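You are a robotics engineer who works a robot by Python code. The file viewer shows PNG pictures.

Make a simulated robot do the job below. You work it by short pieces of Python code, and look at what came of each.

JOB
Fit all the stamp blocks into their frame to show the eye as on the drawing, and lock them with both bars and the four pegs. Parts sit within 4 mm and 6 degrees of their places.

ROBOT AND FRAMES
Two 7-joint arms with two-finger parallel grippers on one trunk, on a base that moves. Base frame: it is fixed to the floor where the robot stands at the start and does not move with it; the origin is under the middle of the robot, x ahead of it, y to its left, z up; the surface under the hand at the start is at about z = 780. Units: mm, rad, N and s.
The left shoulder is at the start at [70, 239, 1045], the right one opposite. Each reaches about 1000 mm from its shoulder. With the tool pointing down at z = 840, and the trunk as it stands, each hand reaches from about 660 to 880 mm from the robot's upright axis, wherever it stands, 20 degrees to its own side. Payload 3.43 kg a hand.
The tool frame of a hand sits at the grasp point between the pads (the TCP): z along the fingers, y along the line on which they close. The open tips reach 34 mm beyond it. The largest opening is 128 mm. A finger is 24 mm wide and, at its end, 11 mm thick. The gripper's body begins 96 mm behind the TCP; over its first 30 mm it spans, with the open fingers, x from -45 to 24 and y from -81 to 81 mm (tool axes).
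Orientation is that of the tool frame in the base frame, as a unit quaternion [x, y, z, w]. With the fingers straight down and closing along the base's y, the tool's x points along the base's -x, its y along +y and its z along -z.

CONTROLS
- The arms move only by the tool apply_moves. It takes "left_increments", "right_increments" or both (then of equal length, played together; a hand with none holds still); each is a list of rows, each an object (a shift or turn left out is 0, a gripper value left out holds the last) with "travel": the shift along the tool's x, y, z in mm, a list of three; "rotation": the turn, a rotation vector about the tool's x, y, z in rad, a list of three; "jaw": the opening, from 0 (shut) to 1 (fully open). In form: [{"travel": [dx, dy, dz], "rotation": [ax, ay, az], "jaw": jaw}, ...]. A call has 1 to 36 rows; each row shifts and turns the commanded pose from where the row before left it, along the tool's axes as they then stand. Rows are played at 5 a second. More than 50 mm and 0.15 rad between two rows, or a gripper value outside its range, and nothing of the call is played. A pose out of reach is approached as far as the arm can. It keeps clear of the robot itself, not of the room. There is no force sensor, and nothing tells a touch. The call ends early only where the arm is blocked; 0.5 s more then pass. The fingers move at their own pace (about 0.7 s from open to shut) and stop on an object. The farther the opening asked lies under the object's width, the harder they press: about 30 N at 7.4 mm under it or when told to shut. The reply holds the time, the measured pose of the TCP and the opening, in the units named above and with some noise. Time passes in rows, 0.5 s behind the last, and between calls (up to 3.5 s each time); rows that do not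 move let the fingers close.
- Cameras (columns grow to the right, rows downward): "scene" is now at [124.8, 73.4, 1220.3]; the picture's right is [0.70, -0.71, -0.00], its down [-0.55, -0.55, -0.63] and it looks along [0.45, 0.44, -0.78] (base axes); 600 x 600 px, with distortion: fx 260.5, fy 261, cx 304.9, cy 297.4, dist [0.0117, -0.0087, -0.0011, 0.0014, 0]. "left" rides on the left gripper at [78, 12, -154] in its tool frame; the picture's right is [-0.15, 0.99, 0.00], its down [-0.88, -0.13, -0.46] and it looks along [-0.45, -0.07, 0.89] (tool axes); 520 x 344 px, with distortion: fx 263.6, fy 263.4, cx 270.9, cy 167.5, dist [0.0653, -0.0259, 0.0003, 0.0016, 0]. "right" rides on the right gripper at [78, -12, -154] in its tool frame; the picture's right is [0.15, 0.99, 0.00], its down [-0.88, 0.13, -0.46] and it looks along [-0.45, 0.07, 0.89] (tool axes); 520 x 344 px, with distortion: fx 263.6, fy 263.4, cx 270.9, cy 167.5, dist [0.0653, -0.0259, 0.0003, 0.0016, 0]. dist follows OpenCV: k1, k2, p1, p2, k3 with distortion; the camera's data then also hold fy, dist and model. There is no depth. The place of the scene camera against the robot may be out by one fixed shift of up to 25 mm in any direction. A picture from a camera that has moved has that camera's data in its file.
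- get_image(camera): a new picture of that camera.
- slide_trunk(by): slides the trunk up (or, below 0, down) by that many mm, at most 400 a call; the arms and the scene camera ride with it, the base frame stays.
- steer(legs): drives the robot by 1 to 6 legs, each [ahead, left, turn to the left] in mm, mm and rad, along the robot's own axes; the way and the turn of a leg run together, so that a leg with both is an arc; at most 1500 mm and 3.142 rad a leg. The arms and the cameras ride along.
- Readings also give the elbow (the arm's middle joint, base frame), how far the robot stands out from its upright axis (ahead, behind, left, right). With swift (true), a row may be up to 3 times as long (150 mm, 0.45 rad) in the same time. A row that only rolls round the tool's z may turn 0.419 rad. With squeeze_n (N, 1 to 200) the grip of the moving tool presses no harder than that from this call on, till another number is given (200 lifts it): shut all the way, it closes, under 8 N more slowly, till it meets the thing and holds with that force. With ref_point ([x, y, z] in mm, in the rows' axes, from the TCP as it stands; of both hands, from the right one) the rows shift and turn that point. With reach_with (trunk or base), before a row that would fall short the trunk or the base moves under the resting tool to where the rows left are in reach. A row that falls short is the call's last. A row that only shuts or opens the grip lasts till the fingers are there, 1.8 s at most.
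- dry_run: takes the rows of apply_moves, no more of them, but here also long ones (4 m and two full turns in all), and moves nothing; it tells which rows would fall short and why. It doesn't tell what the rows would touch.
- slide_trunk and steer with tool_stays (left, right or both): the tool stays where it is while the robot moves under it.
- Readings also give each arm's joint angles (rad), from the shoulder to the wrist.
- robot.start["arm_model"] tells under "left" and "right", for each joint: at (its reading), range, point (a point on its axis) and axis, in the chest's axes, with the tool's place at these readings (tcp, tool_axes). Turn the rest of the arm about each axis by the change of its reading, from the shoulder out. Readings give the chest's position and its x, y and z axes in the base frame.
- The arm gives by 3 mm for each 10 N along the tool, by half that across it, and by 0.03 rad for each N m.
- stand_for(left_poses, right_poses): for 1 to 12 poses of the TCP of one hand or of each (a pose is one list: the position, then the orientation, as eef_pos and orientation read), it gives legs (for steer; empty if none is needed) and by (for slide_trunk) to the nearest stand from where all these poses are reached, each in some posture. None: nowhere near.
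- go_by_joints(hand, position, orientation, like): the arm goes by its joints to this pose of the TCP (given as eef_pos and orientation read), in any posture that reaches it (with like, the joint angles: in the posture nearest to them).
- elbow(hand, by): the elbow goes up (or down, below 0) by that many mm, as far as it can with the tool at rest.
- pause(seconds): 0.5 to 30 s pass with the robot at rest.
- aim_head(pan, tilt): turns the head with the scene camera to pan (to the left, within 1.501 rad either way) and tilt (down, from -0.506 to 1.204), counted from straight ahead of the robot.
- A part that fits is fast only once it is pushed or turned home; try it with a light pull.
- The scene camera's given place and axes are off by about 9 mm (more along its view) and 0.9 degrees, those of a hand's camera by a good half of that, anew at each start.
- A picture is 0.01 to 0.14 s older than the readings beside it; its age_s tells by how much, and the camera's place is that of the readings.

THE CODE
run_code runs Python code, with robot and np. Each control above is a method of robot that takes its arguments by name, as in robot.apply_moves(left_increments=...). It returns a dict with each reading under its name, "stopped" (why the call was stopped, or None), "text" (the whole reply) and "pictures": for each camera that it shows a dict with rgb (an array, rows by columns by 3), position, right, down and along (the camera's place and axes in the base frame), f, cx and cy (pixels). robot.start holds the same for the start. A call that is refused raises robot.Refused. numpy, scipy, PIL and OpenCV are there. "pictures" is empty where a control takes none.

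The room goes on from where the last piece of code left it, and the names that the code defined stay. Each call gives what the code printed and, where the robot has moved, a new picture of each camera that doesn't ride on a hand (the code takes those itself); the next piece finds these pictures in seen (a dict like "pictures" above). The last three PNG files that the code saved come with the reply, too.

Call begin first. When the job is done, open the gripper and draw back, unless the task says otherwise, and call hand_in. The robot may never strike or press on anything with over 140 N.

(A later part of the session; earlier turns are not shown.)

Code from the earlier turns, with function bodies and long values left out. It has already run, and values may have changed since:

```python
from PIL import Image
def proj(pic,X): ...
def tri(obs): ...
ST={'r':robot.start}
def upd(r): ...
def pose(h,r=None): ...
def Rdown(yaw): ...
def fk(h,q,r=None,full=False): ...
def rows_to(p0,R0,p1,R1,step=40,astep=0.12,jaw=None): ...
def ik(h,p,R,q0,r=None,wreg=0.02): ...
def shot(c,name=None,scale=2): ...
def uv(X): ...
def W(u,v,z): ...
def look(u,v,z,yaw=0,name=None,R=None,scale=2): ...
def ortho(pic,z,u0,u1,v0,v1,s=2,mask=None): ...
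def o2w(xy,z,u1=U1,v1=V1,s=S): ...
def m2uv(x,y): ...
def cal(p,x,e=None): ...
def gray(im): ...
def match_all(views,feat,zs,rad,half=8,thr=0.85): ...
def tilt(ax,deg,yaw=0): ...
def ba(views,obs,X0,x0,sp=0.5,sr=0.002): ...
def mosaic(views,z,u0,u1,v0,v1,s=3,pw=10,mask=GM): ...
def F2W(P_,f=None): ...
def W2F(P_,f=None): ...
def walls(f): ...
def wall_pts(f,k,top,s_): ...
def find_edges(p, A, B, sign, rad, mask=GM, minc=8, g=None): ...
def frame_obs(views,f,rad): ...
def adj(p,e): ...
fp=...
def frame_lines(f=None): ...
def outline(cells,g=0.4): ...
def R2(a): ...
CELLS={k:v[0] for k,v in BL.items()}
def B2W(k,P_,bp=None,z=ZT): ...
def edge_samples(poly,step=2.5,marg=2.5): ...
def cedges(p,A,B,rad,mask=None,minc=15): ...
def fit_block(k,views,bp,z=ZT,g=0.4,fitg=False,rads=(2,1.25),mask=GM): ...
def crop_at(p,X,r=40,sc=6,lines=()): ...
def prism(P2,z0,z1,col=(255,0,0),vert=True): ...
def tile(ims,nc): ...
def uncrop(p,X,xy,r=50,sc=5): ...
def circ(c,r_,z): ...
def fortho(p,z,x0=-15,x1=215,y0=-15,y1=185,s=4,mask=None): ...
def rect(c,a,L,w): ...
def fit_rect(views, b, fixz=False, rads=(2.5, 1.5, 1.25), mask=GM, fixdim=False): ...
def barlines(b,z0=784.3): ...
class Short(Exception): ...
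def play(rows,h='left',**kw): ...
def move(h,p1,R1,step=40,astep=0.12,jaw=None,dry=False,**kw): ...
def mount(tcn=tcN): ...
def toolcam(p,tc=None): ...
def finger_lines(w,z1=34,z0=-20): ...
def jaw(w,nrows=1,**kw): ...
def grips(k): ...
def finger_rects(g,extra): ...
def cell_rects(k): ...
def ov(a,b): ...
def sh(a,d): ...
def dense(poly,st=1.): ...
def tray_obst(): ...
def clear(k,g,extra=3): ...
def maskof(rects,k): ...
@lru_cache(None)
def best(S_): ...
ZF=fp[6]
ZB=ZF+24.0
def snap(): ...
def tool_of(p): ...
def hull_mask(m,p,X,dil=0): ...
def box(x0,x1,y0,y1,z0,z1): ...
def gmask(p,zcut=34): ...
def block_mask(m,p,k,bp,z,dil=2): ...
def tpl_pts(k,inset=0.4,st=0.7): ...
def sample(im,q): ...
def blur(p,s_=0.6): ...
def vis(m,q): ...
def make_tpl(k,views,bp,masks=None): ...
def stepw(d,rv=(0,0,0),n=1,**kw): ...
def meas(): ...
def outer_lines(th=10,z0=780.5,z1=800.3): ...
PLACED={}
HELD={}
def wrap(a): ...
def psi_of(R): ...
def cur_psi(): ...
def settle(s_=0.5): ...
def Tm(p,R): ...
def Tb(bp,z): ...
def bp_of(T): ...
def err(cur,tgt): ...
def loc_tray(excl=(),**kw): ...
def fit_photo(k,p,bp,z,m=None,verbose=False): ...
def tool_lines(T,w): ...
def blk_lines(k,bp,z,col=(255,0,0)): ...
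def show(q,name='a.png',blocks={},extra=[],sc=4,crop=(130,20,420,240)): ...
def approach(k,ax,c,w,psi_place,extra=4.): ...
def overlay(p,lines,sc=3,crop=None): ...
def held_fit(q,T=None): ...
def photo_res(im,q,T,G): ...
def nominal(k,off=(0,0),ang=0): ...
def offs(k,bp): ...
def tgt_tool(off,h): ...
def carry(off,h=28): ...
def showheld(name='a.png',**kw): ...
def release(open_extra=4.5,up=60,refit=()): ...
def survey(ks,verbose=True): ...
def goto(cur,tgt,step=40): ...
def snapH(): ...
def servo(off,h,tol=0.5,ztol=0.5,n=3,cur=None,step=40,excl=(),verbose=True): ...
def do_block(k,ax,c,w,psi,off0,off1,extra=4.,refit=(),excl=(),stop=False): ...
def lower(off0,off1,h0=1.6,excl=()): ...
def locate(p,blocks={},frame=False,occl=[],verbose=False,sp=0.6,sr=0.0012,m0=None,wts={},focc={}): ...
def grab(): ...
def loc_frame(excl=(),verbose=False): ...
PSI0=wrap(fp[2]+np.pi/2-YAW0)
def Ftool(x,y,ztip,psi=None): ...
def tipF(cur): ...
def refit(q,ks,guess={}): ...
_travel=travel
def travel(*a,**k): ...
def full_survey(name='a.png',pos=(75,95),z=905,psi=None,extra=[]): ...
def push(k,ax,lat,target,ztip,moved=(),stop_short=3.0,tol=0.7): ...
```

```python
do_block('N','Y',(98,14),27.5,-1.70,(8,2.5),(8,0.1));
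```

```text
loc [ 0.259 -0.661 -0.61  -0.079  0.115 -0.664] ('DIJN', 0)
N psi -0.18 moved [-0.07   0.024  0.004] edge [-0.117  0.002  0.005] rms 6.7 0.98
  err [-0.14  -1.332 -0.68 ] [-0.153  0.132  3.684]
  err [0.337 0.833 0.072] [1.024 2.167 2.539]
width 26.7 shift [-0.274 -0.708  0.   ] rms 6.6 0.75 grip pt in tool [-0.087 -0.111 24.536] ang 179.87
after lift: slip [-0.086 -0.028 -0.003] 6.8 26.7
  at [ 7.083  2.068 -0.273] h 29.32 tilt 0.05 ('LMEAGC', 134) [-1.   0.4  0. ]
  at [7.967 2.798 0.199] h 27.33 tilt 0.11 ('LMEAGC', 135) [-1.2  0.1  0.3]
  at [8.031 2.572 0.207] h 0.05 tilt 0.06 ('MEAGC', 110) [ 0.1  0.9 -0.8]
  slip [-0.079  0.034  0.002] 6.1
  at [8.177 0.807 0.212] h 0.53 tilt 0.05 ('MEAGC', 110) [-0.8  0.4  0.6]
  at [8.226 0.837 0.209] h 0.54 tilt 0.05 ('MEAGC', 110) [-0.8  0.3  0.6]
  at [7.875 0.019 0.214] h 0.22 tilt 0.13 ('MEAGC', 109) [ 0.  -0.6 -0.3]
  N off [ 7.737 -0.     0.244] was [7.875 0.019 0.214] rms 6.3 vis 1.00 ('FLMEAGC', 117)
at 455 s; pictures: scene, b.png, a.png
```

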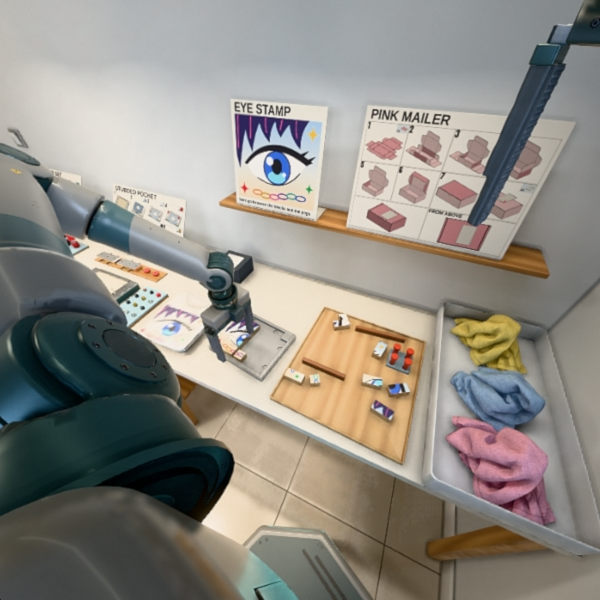

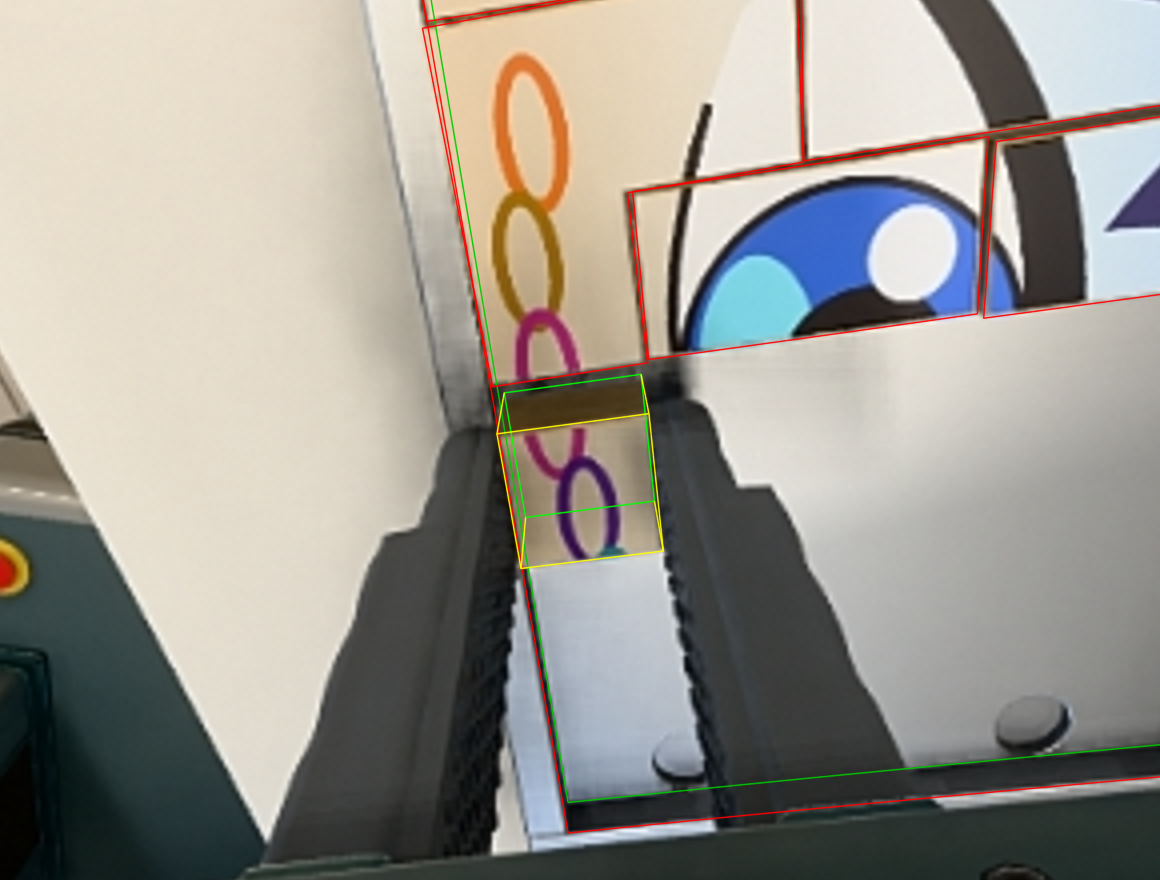

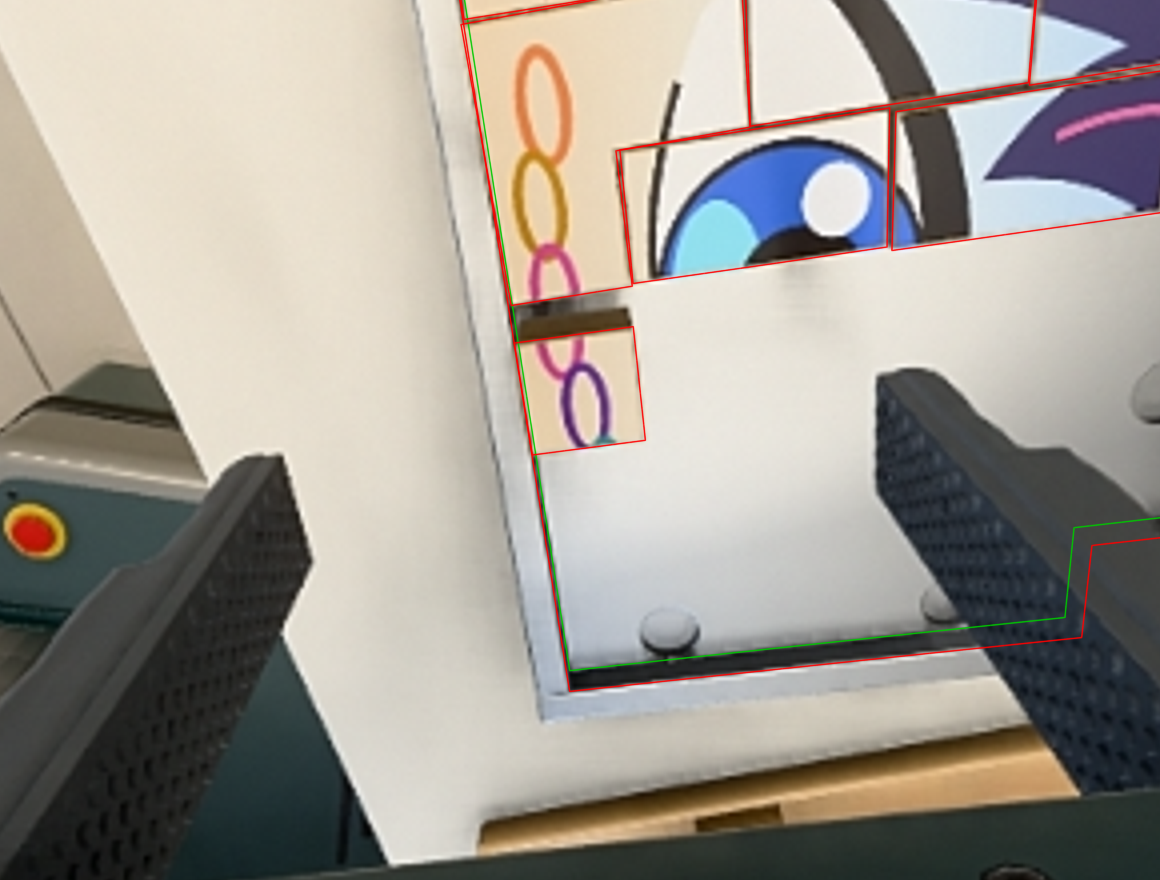

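```python
approach('O','X',(126,14),27.5,-0.13);grab();snapH();carry((26,3),26.5)
lower((26,3),(24,0.1),excl=['N']);q=HELD['q'];refit(q,['N']);o0=offs('O',bp_of(HELD['cur']@HELD['H'])[0]);t0=ST['r']['time']
r=jaw(32);print(r['left_gripper_width'],r['time']-t0)
H_=HELD['H'];bpO=bp_of(HELD['cur']@H_)[0];HELD.clear();PLACED['O']=(bpO,ZB)
q,cur=loc_frame(excl=['N','O']);refit(q,['N','O']);print('O was',o0,'tip',tipF(cur),q['jaw'])
show(q,'a.png',PLACED,frame_lines()+tool_lines(cur,q['jaw']))
```

```text
loc [ 0.609 -0.262  0.145 -0.238  0.3   -0.135] ('KO', 0)
O psi -1.01 moved [-0.009  0.016 -0.   ] edge [-0.186  0.194  0.006] rms 5.3 1.0
  err [ 1.122 -0.501 -0.873] [-2.941  1.888  2.675]
  err [-0.618 -0.649  0.513] [-1.956  3.407  1.81 ]
width 26.7 shift [0.536 0.567 0.002] rms 5.0 0.75 grip pt in tool [ 0.064 -0.197 23.986] ang -90.16
after lift: slip [ 0.072  0.026 -0.   ] 5.8 26.7
  at [23.451  4.056  0.104] h 26.63 tilt 0.06 ('KFLMEAGCN', 16) [ 0.3 -0.1  0. ]
  at [26.258  1.967  0.118] h 27.02 tilt 0.13 ('KFLMEAGCN', 15) [-0.1  0.2 -0.7]
  at [25.993  2.786  0.114] h 25.39 tilt 0.14 ('KFLMEAGCN', 14) [-0.1  0.1  0.6]
  at [26.551  3.089  0.121] h 1.19 tilt 0.06 ('KFLMEAGC', 6) [-0.9 -0.4 -0.3]
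  slip [-0.106 -0.029  0.004] 6.3
  at [23.85   0.114  0.086] h 0.92 tilt 0.09 ('KFLMEG', 6) [-0.4 -0.4 -0.1]
  at [23.919  0.166  0.081] h 0.85 tilt 0.09 ('KFLMEG', 6) [-0.4 -0.4 -0.1]
  at [23.776  0.37   0.125] h 0.09 tilt 0.12 ('KFLMEG', 6) [-0.  -0.9  0. ]
    N [7.42 0.12 0.52] rms 6.5 vis 0.84;
32.5 0.6999999999999886
    N [2.09 0.02 0.26] rms 7.4 vis 0.84;    O [24.1   0.24 -0.07] rms 6.8 vis 0.92;
O was [23.776  0.37   0.125] tip [150.303  14.614 801.46 ] 32.5
at 479 s; pictures: scene, a.png
```

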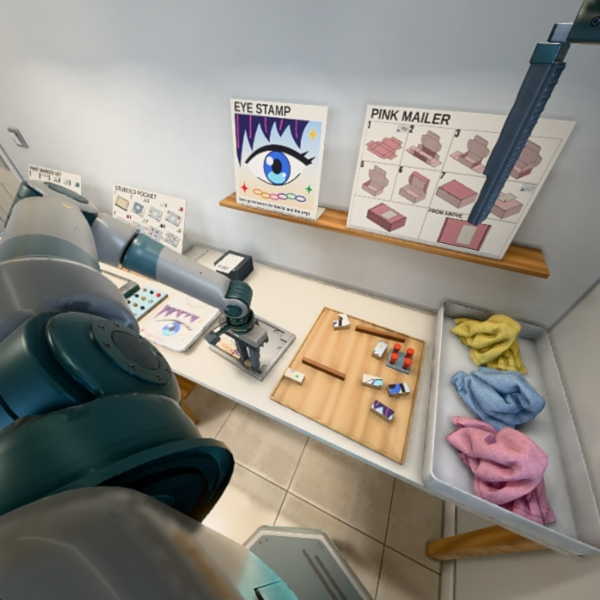

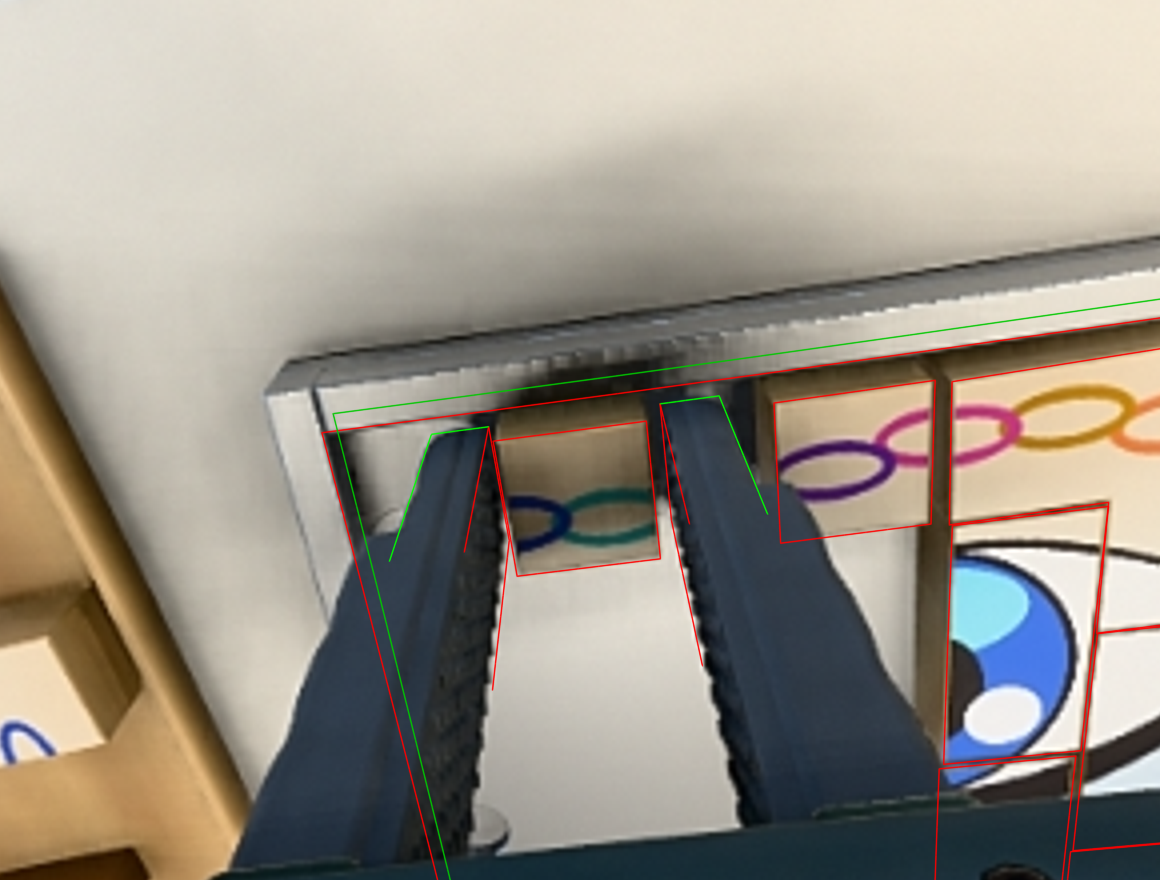

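```python
stepw([0,0,15],n=3);stepw([0,0,15])
def faceX(k): return W2F(B2W(k,outline(CELLS[k],.25),PLACED[k][0]))[:,0].max()
def witness(prep,act,label):
    travel(Ftool(faceX('O')+10.5+5,17,ZB+12)[:3,3],PSI0)
    prep()
    q,cur=loc_frame();goto(cur,Ftool(faceX('O')+10.5+5,17,ZB-9),step=6);q,cur=loc_frame(excl=['O']);refit(q,['O']);f0=faceX('O');tp=tipF(cur);w0=ST['r']['left_gripper_width'];t0=ST['r']['time']
    act();t1=ST['r']['time'];q,cur=loc_frame(excl=['O']);refit(q,['O'])
    print(label,'w',w0,'->',ST['r']['left_gripper_width'],'t %.1f'%(t1-t0),'gap at rest %.1f'%(tp[0]-10.5-ST['r']['left_gripper_width']/2-f0),'O moved %.1f'%(faceX('O')-f0))
    stepw([0,0,22],n=3)
witness(lambda:jaw(0,squeeze_n=20),lambda:jaw(5),'sq20')
```

```text
    O [23.96  0.27 -0.08] rms 7.1 vis 0.88;
    O [ 19.31  -1.79 -10.64] rms 31.0 vis 0.89;
sq20 w 0.0 -> 6.5 t 0.6 gap at rest 1.3 O moved 0.0
at 488 s; pictures: scene
```

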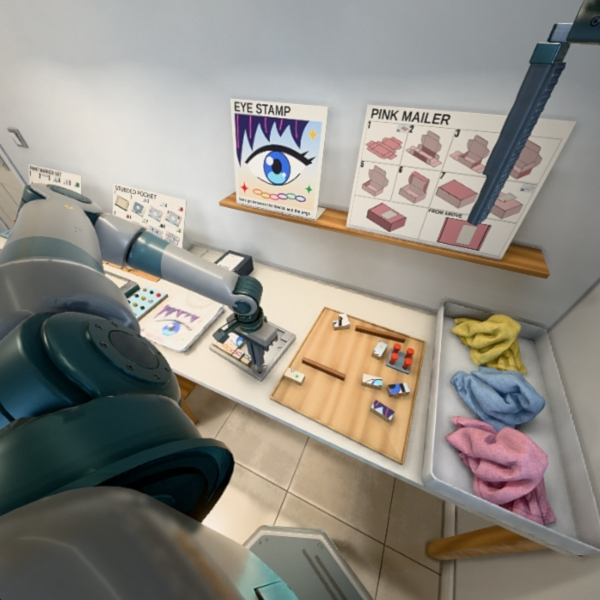

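```python
def refind(q,k,dxs=(0,),dys=(0,)):
    bb=None
    for dx in dxs:
        for dy in dys:
            g=PLACED[k][0].copy();g[:2]+=R2(fp[2])@[dx,dy];b2,rms,fr=fit_photo(k,q,g,ZB)
            if fr>0.45 and (bb is None or rms<bb[1]): bb=(b2,rms,fr)
    print('   ',k,offs(k,bb[0]).round(2),'rms %.1f vis %.2f'%bb[1:])
    if bb[1]<18: PLACED[k]=(bb[0],ZB)
q,cur=loc_frame(excl=['O']);refind(q,'O',np.arange(0,-18,-3));show(q,'a.png',PLACED,frame_lines());print(ST['r']['left_gripper_width'])
```

```text
O [ 8.72  0.23 -1.2 ] rms 6.7 vis 1.00
6.5
at 489 s; pictures: scene, a.png
```

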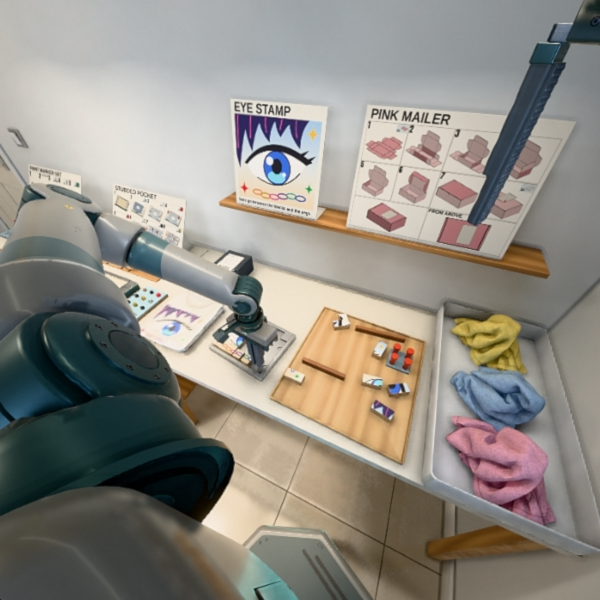

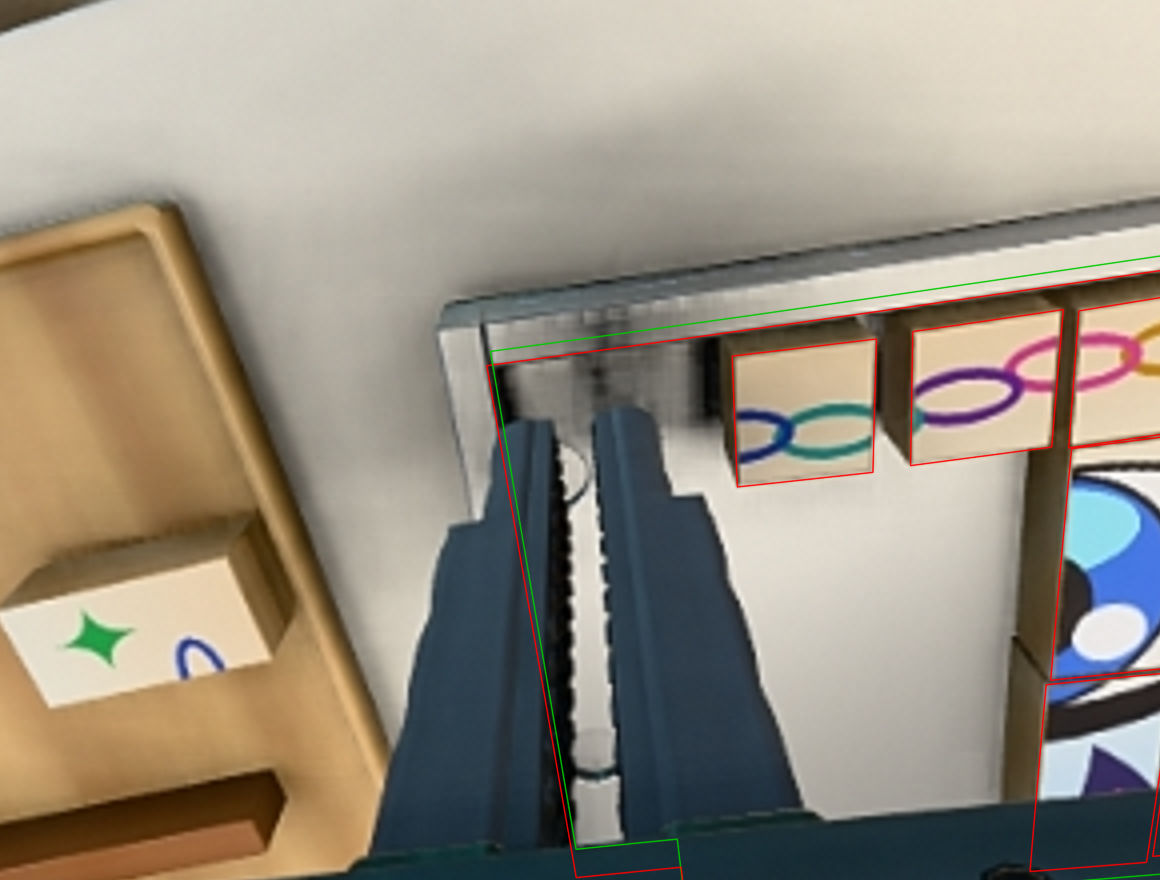

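```python
def witness(prep,act,label,gap=5,wend=5):
    x=faceX('O')+10.5+wend/2+gap
    travel(Ftool(x,17,ZB+12)[:3,3],PSI0)
    prep()
    q,cur=loc_frame();goto(cur,Ftool(x,17,ZB-9),step=6);q,cur=loc_frame(excl=['O']);refit(q,['O']);f0=faceX('O');tp=tipF(cur);w0=ST['r']['left_gripper_width'];t0=ST['r']['time']
    act();t1=ST['r']['time'];q,cur=loc_frame(excl=['O']);refind(q,'O',np.arange(0,-12,-3))
    print(label,'w',w0,'->',ST['r']['left_gripper_width'],'t %.1f'%(t1-t0),'gap at rest %.1f'%(tp[0]-10.5-ST['r']['left_gripper_width']/2-f0),'O moved %.1f'%(faceX('O')-f0))
    stepw([0,0,22],n=3);return faceX('O')-f0
d_=witness(lambda:jaw(0,squeeze_n=200),lambda:jaw(5),'sq200',gap=6)
if abs(d_)<0.5: d_=witness(lambda:jaw(0),lambda:jaw(5),'sq200',gap=2)
```

```text
O [ 8.9   0.17 -1.14] rms 6.9 vis 0.95;
    O [ 8.84  0.2  -1.13] rms 7.0 vis 0.90
sq200 w 0.0 -> 3.9 t 0.5 gap at rest 6.3 O moved -0.1
    O [ 8.93  0.17 -1.17] rms 6.6 vis 0.90;
    O [2.63 0.46 1.56] rms 6.6 vis 0.96
sq200 w 0.1 -> 4.0 t 0.8 gap at rest 3.4 O moved -6.2
at 502 s; pictures: scene
```

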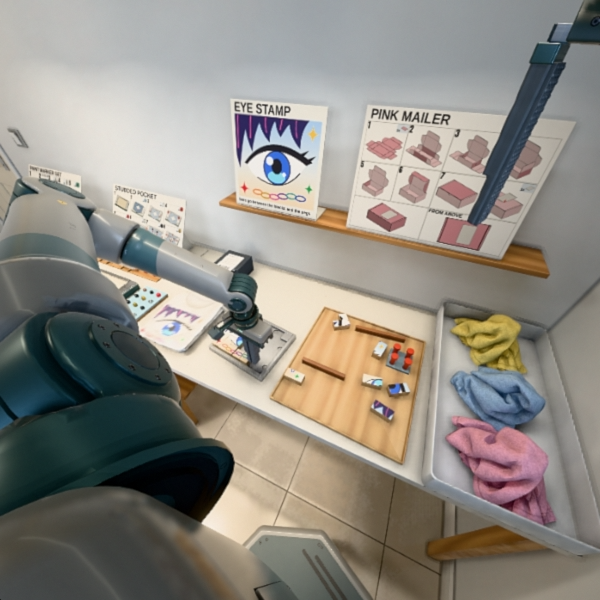

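```python
q,cur=loc_frame(excl=['O','N']);refit(q,['N','O'])
push('O','X',17,-0.3,ZF+8,moved=['N','M']);
do_block('J','Y',(112,42),27.5,1.44,(28,45),(28,45));
```

```text
N [2.02 0.05 0.47] rms 7.5 vis 1.00;    O [2.47 0.5  1.56] rms 6.4 vis 0.99;
  tip [158.532  17.722 814.961] aim 158.5 17
  tip [158.849  16.877 797.67 ]
  tip [153.185  17.125 797.409] ('KFLEG', 26)    O [2.04 0.35 0.82] rms 6.4 vis 0.72;    N [1.85 0.03 0.26] rms 7.7 vis 1.00;    M [-0.88  0.05  1.12] rms 7.4 vis 1.00;
  tip [151.469  16.435 796.911] ('KFLEG', 29)    O [0.45 0.05 0.28] rms 6.1 vis 0.71;    N [ 0.71 -0.12  0.45] rms 7.8 vis 1.00;    M [-0.76  0.01  1.12] rms 7.3 vis 1.00;
  tip [150.739  16.764 796.573] ('KFLEG', 30)    O [-0.49 -0.01 -0.12] rms 6.0 vis 0.73;    N [-0.33 -0.16  0.41] rms 7.4 vis 1.00;    M [-0.73  0.04  1.1 ] rms 7.1 vis 1.00;
loc [ 0.83  -0.509  0.072 -0.153  0.273 -0.175] ('BDHJ', 0)
J psi -1.42 moved [ 0.028  0.039 -0.001] edge [-0.016  0.205 -0.   ] rms 4.9 1.0
  err [-0.252  0.691 -0.491] [2.669 0.315 1.256]
width 26.3 shift [-0.785 -0.089  0.004] rms 6.0 0.82 grip pt in tool [ 0.633 -0.16  24.747] ang -0.32
after lift: slip [ 0.175 -0.062 -0.003] 7.5 26.3
  at [28.591 44.602  0.303] h 27.60 tilt 0.20 ('MEGCNO', 87) [-0.1  1.4  0.3]
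  at [28.033 45.676  0.277] h 27.37 tilt 0.19 ('MECNO', 87) [ 0.5  0.8 -1.3]
  at [27.706 44.618 -0.231] h 25.91 tilt 0.28 ('MEGCNO', 88) [ 0.2  1.1 -0.6]
  at [27.576 45.63  -0.245] h 2.19 tilt 0.34 ('MCNO', 88) [0.2 0.7 0.1]
  slip [ 0.158 -0.008  0.007] 7.7
  at [28.179 45.034 -0.224] h 0.82 tilt 0.26 ('MCNO', 88) [-0.1  0.9 -0. ]
  at [27.413 45.307 -0.24 ] h 0.11 tilt 0.32 ('MCNO', 88) [-0.8 -0.1 -0.3]
  at [28.171 44.8   -0.248] h 0.11 tilt 0.10 ('MCNO', 88) [-0.2  0.3 -0.2]
  J off [28.055 44.995  0.173] was [28.171 44.8   -0.248] rms 7.8 vis 1.00 ('FLMEAGCN', 99)
at 548 s; pictures: scene, c.png, b.png, a.png
```

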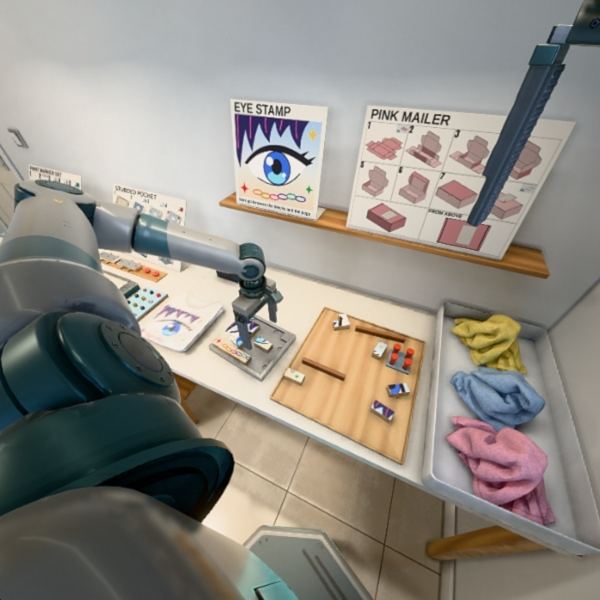

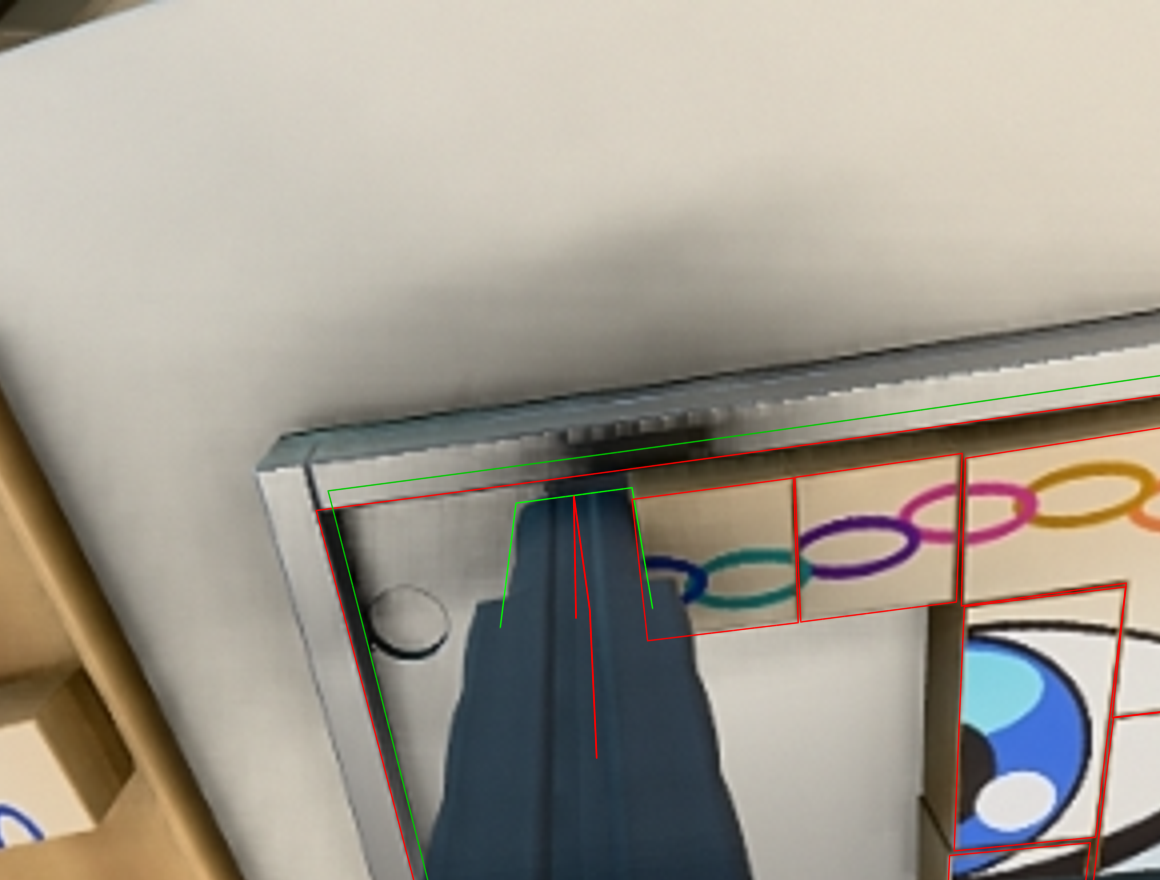

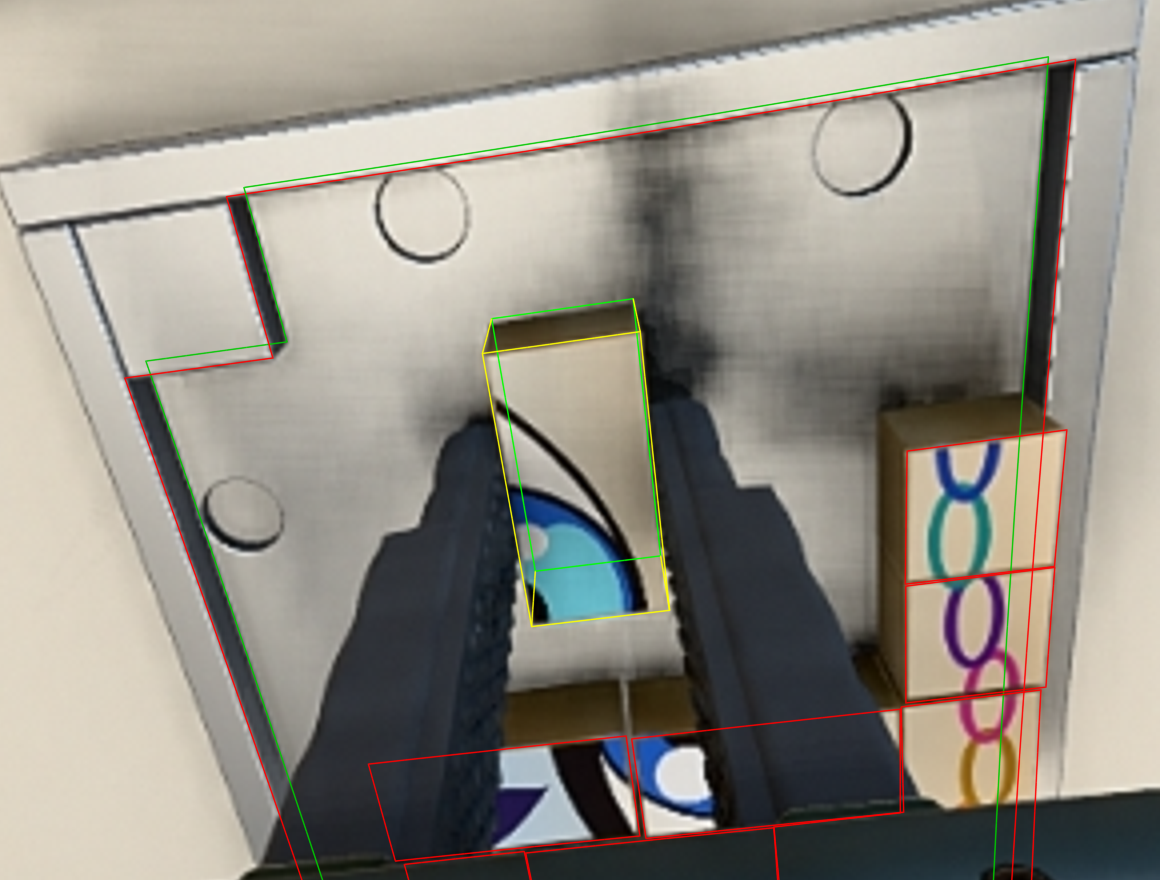

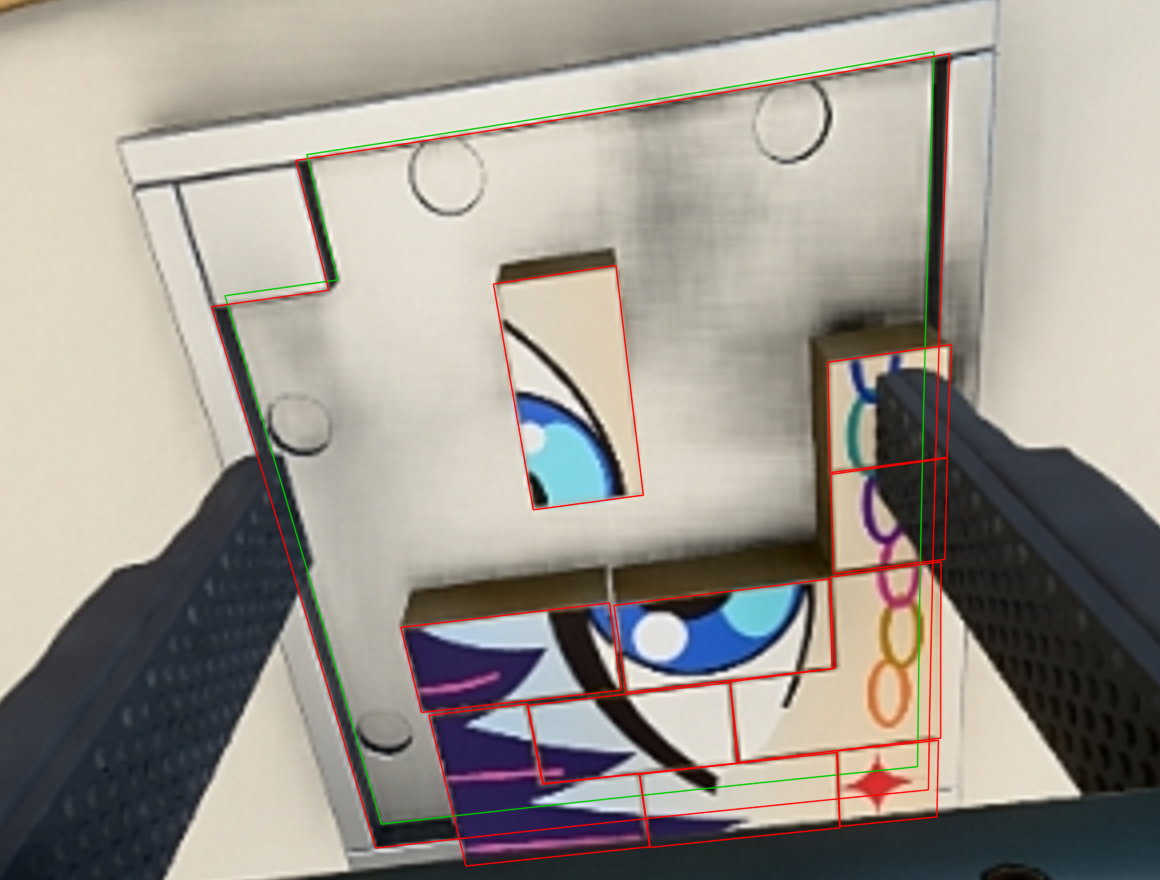

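```python
def witness(prep,act,label,gap=5,wend=5,k='J',lat=88):
    if offs(k,PLACED[k][0])[0]<13: print('no room');return
    x=faceX(k)+10.5+wend/2+gap
    travel(Ftool(x,lat,ZB+12)[:3,3],PSI0)
    prep()
    q,cur=loc_frame();goto(cur,Ftool(x,lat,ZB-8),step=6);q,cur=loc_frame(excl=[k]);refit(q,[k]);f0=faceX(k);tp=tipF(cur);w0=ST['r']['left_gripper_width'];t0=ST['r']['time']
    act();t1=ST['r']['time'];q,cur=loc_frame(excl=[k]);refind(q,k,np.arange(0,-15,-3))
    print(label,'w',w0,'->',ST['r']['left_gripper_width'],'t %.1f'%(t1-t0),'gap at rest %.1f'%(tp[0]-10.5-ST['r']['left_gripper_width']/2-f0),'moved %.1f'%(faceX(k)-f0))
    stepw([0,0,22],n=3);return faceX(k)-f0
witness(lambda:jaw(0,squeeze_n=20),lambda:jaw(10),'10',gap=2.5,wend=10)
witness(lambda:jaw(0,squeeze_n=20),lambda:jaw(7.5),'7.5',gap=2.5,wend=7.5)
```

```text
J [27.98 44.96 -0.06] rms 8.0 vis 0.95;
    J [25.5  44.79  0.29] rms 7.4 vis 0.91
10 w 0.1 -> 9.8 t 0.5 gap at rest 1.4 moved -2.4
    J [25.64 44.78  0.26] rms 7.5 vis 0.94;
    J [25.6  44.77  0.19] rms 7.7 vis 0.89
7.5 w 0.3 -> 7.7 t 0.6 gap at rest 1.4 moved -0.1
at 567 s; pictures: scene
```

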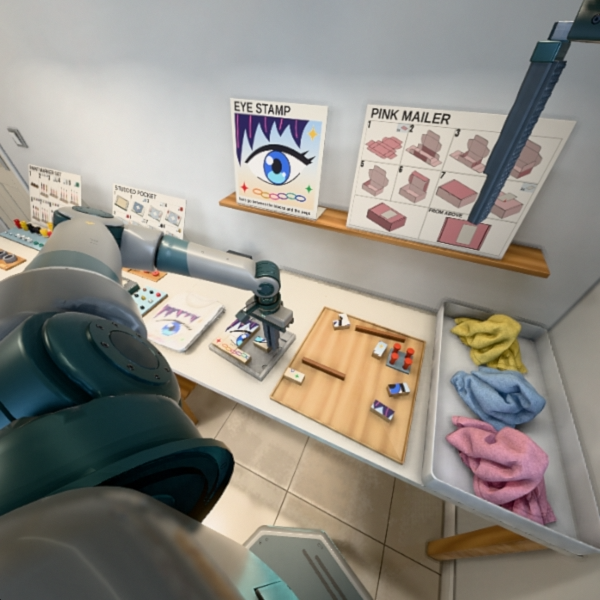

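```python
for w in (7.5,7.5,6.6,7.0):
    witness(lambda:jaw(0,squeeze_n=20),lambda:jaw(w),str(w),gap=2.3,wend=w)
```

```text
J [25.71 44.88  0.36] rms 8.1 vis 0.96;
    J [25.68 44.86  0.33] rms 8.4 vis 0.91
7.5 w 0.0 -> 7.8 t 0.5 gap at rest 2.9 moved -0.0
    J [25.77 44.87  0.29] rms 7.2 vis 0.95;
    J [25.55 44.81  0.25] rms 6.8 vis 0.87
7.5 w 0.1 -> 8.0 t 0.6 gap at rest 2.2 moved -0.2
    J [25.63 44.96  0.54] rms 7.9 vis 0.95;
    J [25.62 44.96  0.48] rms 7.9 vis 0.92
6.6 w 0.0 -> 6.0 t 0.7 gap at rest 2.5 moved -0.0
    J [25.62 44.93  0.33] rms 6.8 vis 0.95;
    J [25.7  44.99  0.44] rms 8.0 vis 0.89
7.0 w 0.0 -> 8.3 t 0.6 gap at rest 1.9 moved 0.1
at 592 s; pictures: scene
```

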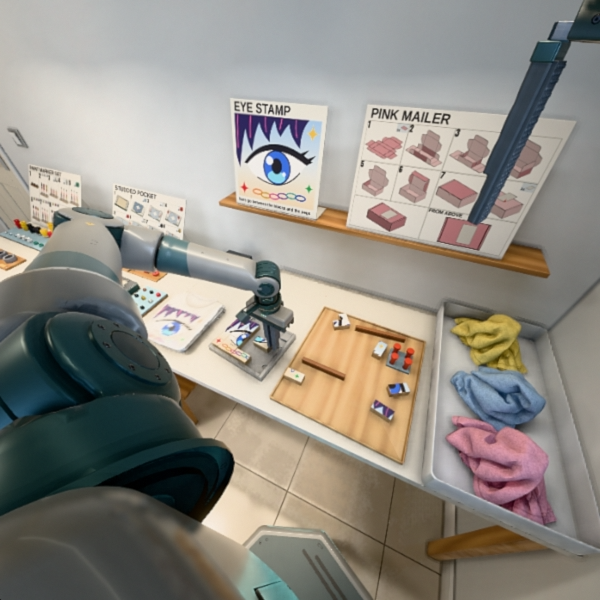

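```python
def release(up=60,refit=()):
    k=HELD['k'];bp,z=bp_of(HELD['cur']@HELD['H'])
    jaw(ST['r']['left_gripper_width']+7.5);settle()
    stepw([0,0,15],n=3);PLACED[k]=(bp,ZB);HELD.clear()
    stepw([0,0,up-15]);jaw(110)
    return survey([k]+list(refit))
push('J','X',88,0.3,ZF+15,moved=['G','C']);
push('J','Y',113,20,ZF+6,stop_short=0,tol=2);
q=full_survey()
```

```text
tip [181.93   87.949 815.697] aim 181.5 88
  tip [181.125  87.568 805.122]
  tip [155.774  87.824 801.952] ('KFMEANO', 116)    J [ 3.63 44.98  0.18] rms 7.0 vis 0.88;    G [-1.52  0.42  0.2 ] rms 11.8 vis 1.00;    C [-0.42  1.08 -0.37] rms 6.7 vis 1.00;
  tip [154.013  87.426 802.114] ('KFMEANO', 118)    J [ 1.94 44.85  0.23] rms 7.6 vis 0.87;    G [-1.43  0.4   0.17] rms 12.4 vis 1.00;    C [-0.41  1.01 -0.36] rms 7.1 vis 1.00;
  tip [152.468  87.986 801.873] ('KFMEANO', 120)    J [ 0.4  44.97  0.26] rms 8.2 vis 0.88;    G [-1.38  0.38  0.27] rms 13.1 vis 1.00;    C [-0.37  1.   -0.22] rms 7.5 vis 1.00;
  tip [112.696 118.793 816.914] aim 117.8 113
  tip [112.938 118.21  796.699]
  tip [112.846  90.34  794.718] ('KFLMEAGCNO', 131)    J [ 0.14 21.44  0.18] rms 8.7 vis 0.86;
('DK', 153) [ 0.534 -0.384  0.225]
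F [-0.94 -0.06  0.06] (6,1.0); L [-0.31  0.26  0.29] (6,0.5); M [-0.6   0.    1.23] (6,0.8); E [-1.45 -0.42 -0.15] (5,1.0); A [-0.84 -0.8  -0.01] (8,1.0); G [-1.36  0.37  0.18] (11,1.0); C [-0.38  0.95 -0.58] (7,1.0); N [-0.15 -0.17  0.21] (8,1.0); O [-0.43  0.    0.24] (8,1.0); J [ 0.3  21.53  0.4 ] (9,1.0);
at 621 s; pictures: scene, c.png, a.png
```

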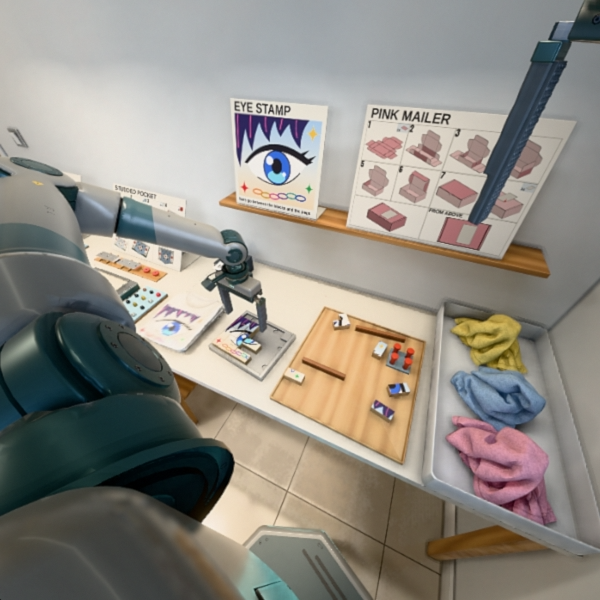

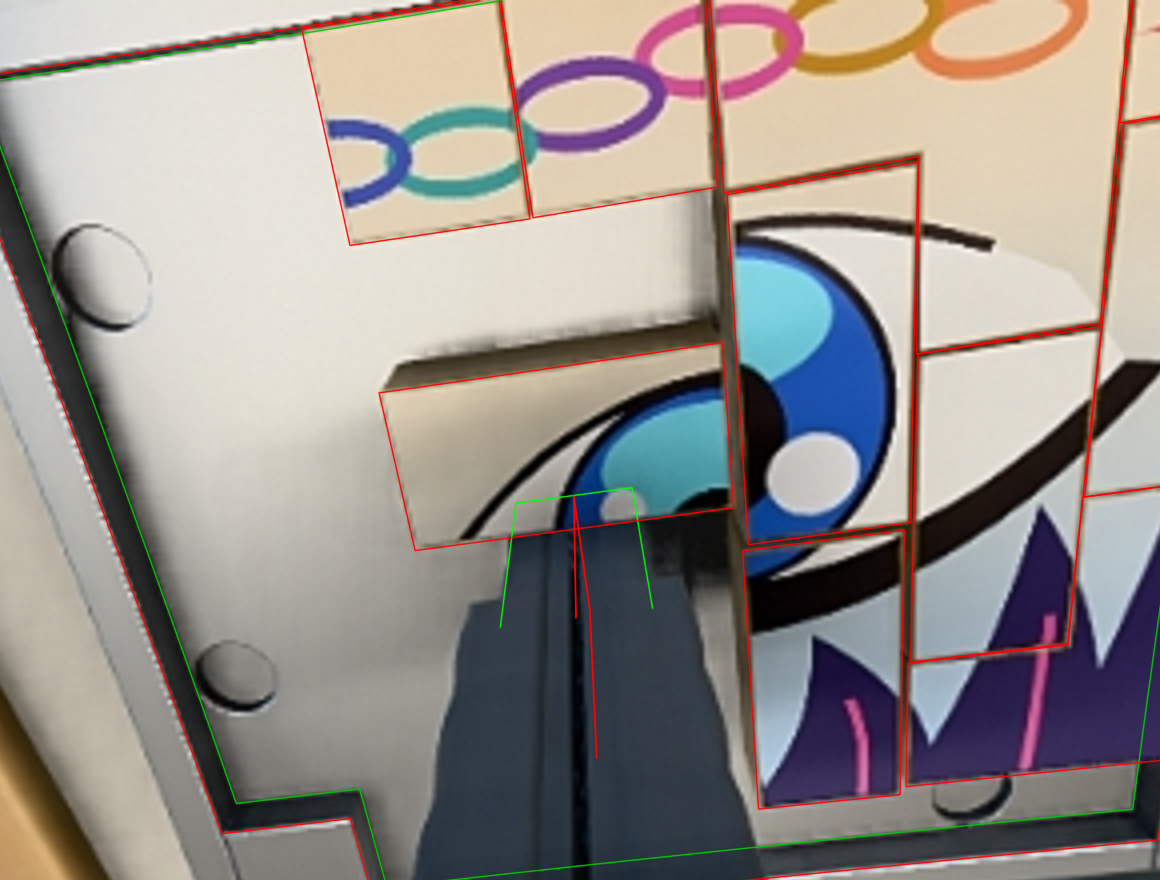

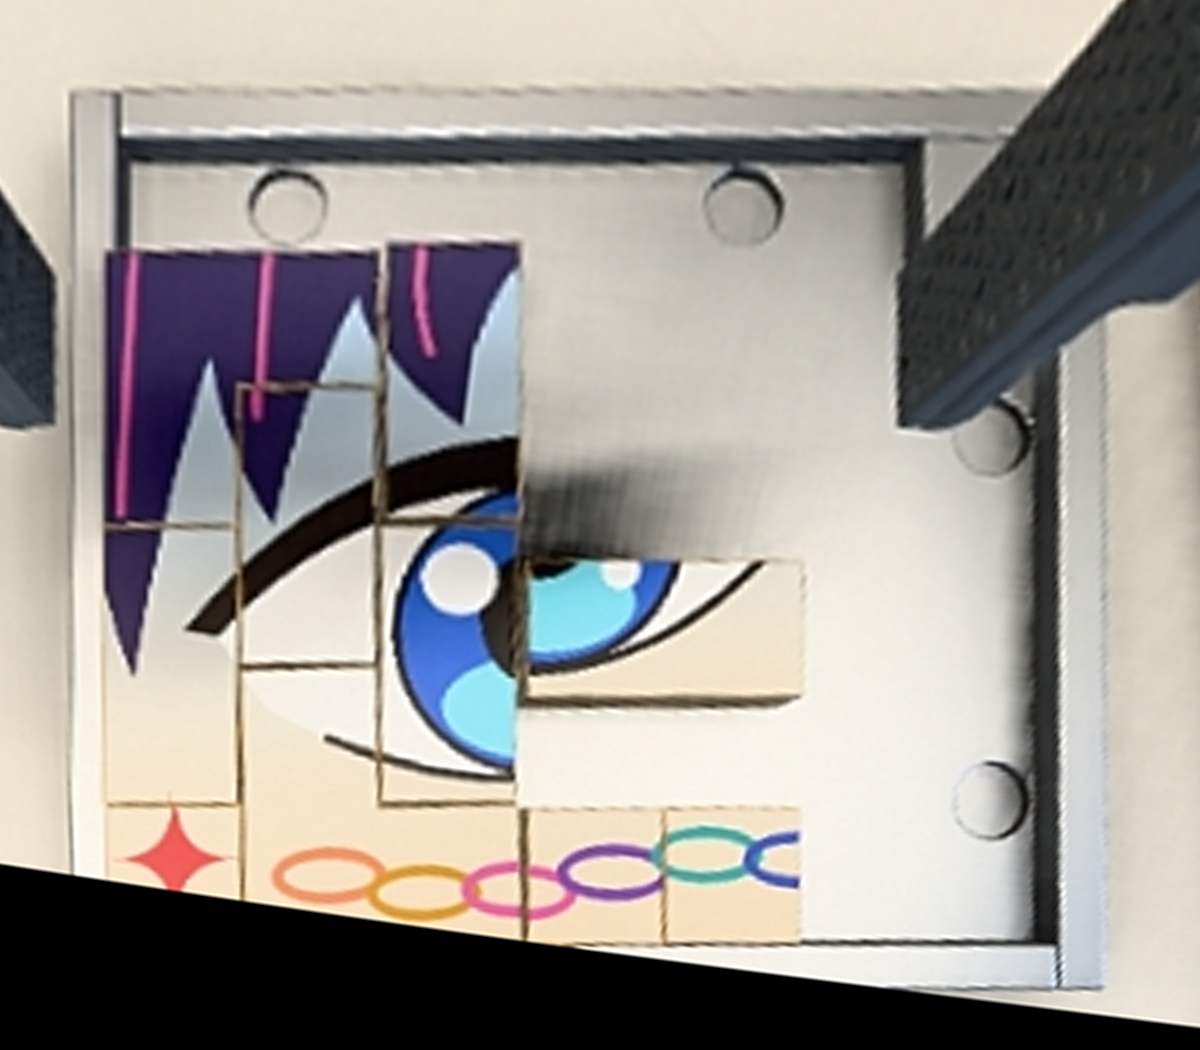

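```python
push('J','Y',113,0.0,ZF+6,moved=['N','O']);
push('J','X',43,-0.7,ZF+7,moved=['G'],tol=0.5);
do_block('H','X',(98,84),27.5,-0.13,(21,3),(20,0.3));
push('H','X',85,-0.5,ZF+6,moved=['G','C','J']);
```

```text
tip [113.324  93.884 816.209] aim 94.3 113
  tip [112.33   94.028 794.434]
  tip [113.547  70.235 794.733] ('KFLMEAGC', 82)    J [0.46 1.33 0.39] rms 8.8 vis 0.86;    N [-0.18 -0.2   0.42] rms 10.3 vis 1.00;    O [-0.5  -0.01  0.25] rms 9.4 vis 1.00;
  tip [113.592  70.34  794.797] ('KFLMEAGC', 80)    J [0.47 1.33 0.4 ] rms 9.5 vis 0.86;    N [-0.19 -0.2   0.39] rms 10.9 vis 1.00;    O [-0.5  -0.02  0.25] rms 10.3 vis 1.00;
  tip [113.601  70.321 794.785] ('KFLMEAGC', 79)    J [0.47 1.33 0.4 ] rms 9.2 vis 0.86;    N [-0.19 -0.2   0.43] rms 10.7 vis 1.00;    O [-0.5  -0.01  0.26] rms 9.9 vis 1.00;
  tip [112.86   68.406 795.259] ('KFLMEAGC', 82)    J [ 0.27 -0.46  0.45] rms 9.1 vis 0.86;    N [-0.14 -0.18  0.29] rms 10.8 vis 1.00;    O [-0.43  0.01  0.2 ] rms 9.9 vis 1.00;
  tip [155.675  42.764 815.655] aim 156.1 43
  tip [156.835  43.642 795.59 ]
  tip [150.967  42.522 796.641] ('KFLMEACNO', 40)    J [-0.64 -0.5   0.39] rms 8.8 vis 0.86;    G [-1.43  0.39  0.16] rms 12.6 vis 1.00;
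loc [-0.019  0.504 -0.086  0.516  0.619 -1.924] ('BDH', 0)
H psi -1.04 moved [-0.01   0.038 -0.001] edge [-0.186  0.021  0.015] rms 3.7 1.0
  err [ 0.365 -0.618  0.011] [-1.28   6.302  3.815]
  err [-0.292  0.314  0.335] [-1.913  5.467  3.366]
  err [ 0.241 -0.476  0.47 ] [-0.512  4.877  3.861]
width 26.4 shift [-0.045 -0.438 -0.005] rms 3.9 0.81 grip pt in tool [-0.345 -0.222 23.674] ang -89.88
after lift: slip [-0.146 -0.04  -0.004] 5.3 26.4
  at [21.883  1.91  -0.191] h 27.37 tilt 0.21 ('KFLMEAGCNOJ', 121) [-0.3 -0.5 -0.2]
  at [21.962  1.845 -0.186] h 27.63 tilt 0.21 ('KFLMEAGCNOJ', 121) [-0.3 -0.5 -0.1]
  at [20.138  3.583 -0.249] h 26.99 tilt 0.16 ('KFLMEAGCNOJ', 119) [-0.  -0.  -0.9]
  at [21.225  2.62  -0.203] h 2.12 tilt 0.19 ('KFLMEAGCNOJ', 120) [-0.3 -0.5 -0.9]
  slip [-0.023 -0.25  -0.007] 5.4
  at [19.747  1.138 -0.202] h 0.73 tilt 0.16 ('KFLMEAGCNOJ', 118) [ 0.2 -0.7  0.3]
  at [20.329  0.514 -0.25 ] h 0.34 tilt 0.14 ('KFLMEAGCNOJ', 118) [-0.  -0.3 -0.4]
  at [19.395  0.257 -0.176] h 1.01 tilt 0.18 ('KFLMEAGCNOJ', 118) [-0.1  0.5 -1. ]
  at [19.893 -0.146 -0.198] h 0.39 tilt 0.20 ('KFLMEAGCNOJ', 116) [ 0.2 -0.  -1. ]
  H off [19.798  0.071  0.08 ] was [19.893 -0.146 -0.198] rms 6.7 vis 1.00 ('KFLMEAGCNOJ', 140)
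  tip [147.317  84.243 816.222] aim 147.6 85
  tip [145.891  84.905 795.348]
  tip [127.32   85.814 795.739] ('KFLMEANO', 109)    H [4.25 0.23 0.32] rms 5.0 vis 0.71;    G [-1.35  0.4   0.06] rms 11.6 vis 1.00;    C [-0.29  0.95 -0.5 ] rms 7.4 vis 1.00;    J [-0.72 -0.57  0.37] rms 11.2 vis 1.00;
  tip [125.716  85.907 795.93 ] ('KFLMEANO', 109)    H [2.72 0.33 0.25] rms 5.4 vis 0.70;    G [-1.34  0.37  0.18] rms 12.2 vis 1.00;    C [-0.35  0.92 -0.38] rms 7.7 vis 1.00;    J [-0.67 -0.54  0.41] rms 11.5 vis 1.00;
  tip [122.674  86.526 796.139] ('KFLMEANO', 107)    H [-0.33  0.49  0.13] rms 5.6 vis 0.71;    G [-1.38  0.43  0.07] rms 12.2 vis 1.00;    C [-0.31  1.03 -0.4 ] rms 7.8 vis 1.00;    J [-0.7  -0.5   0.43] rms 11.5 vis 1.00;
at 693 s; pictures: scene, b.png, a.png, c.png
```

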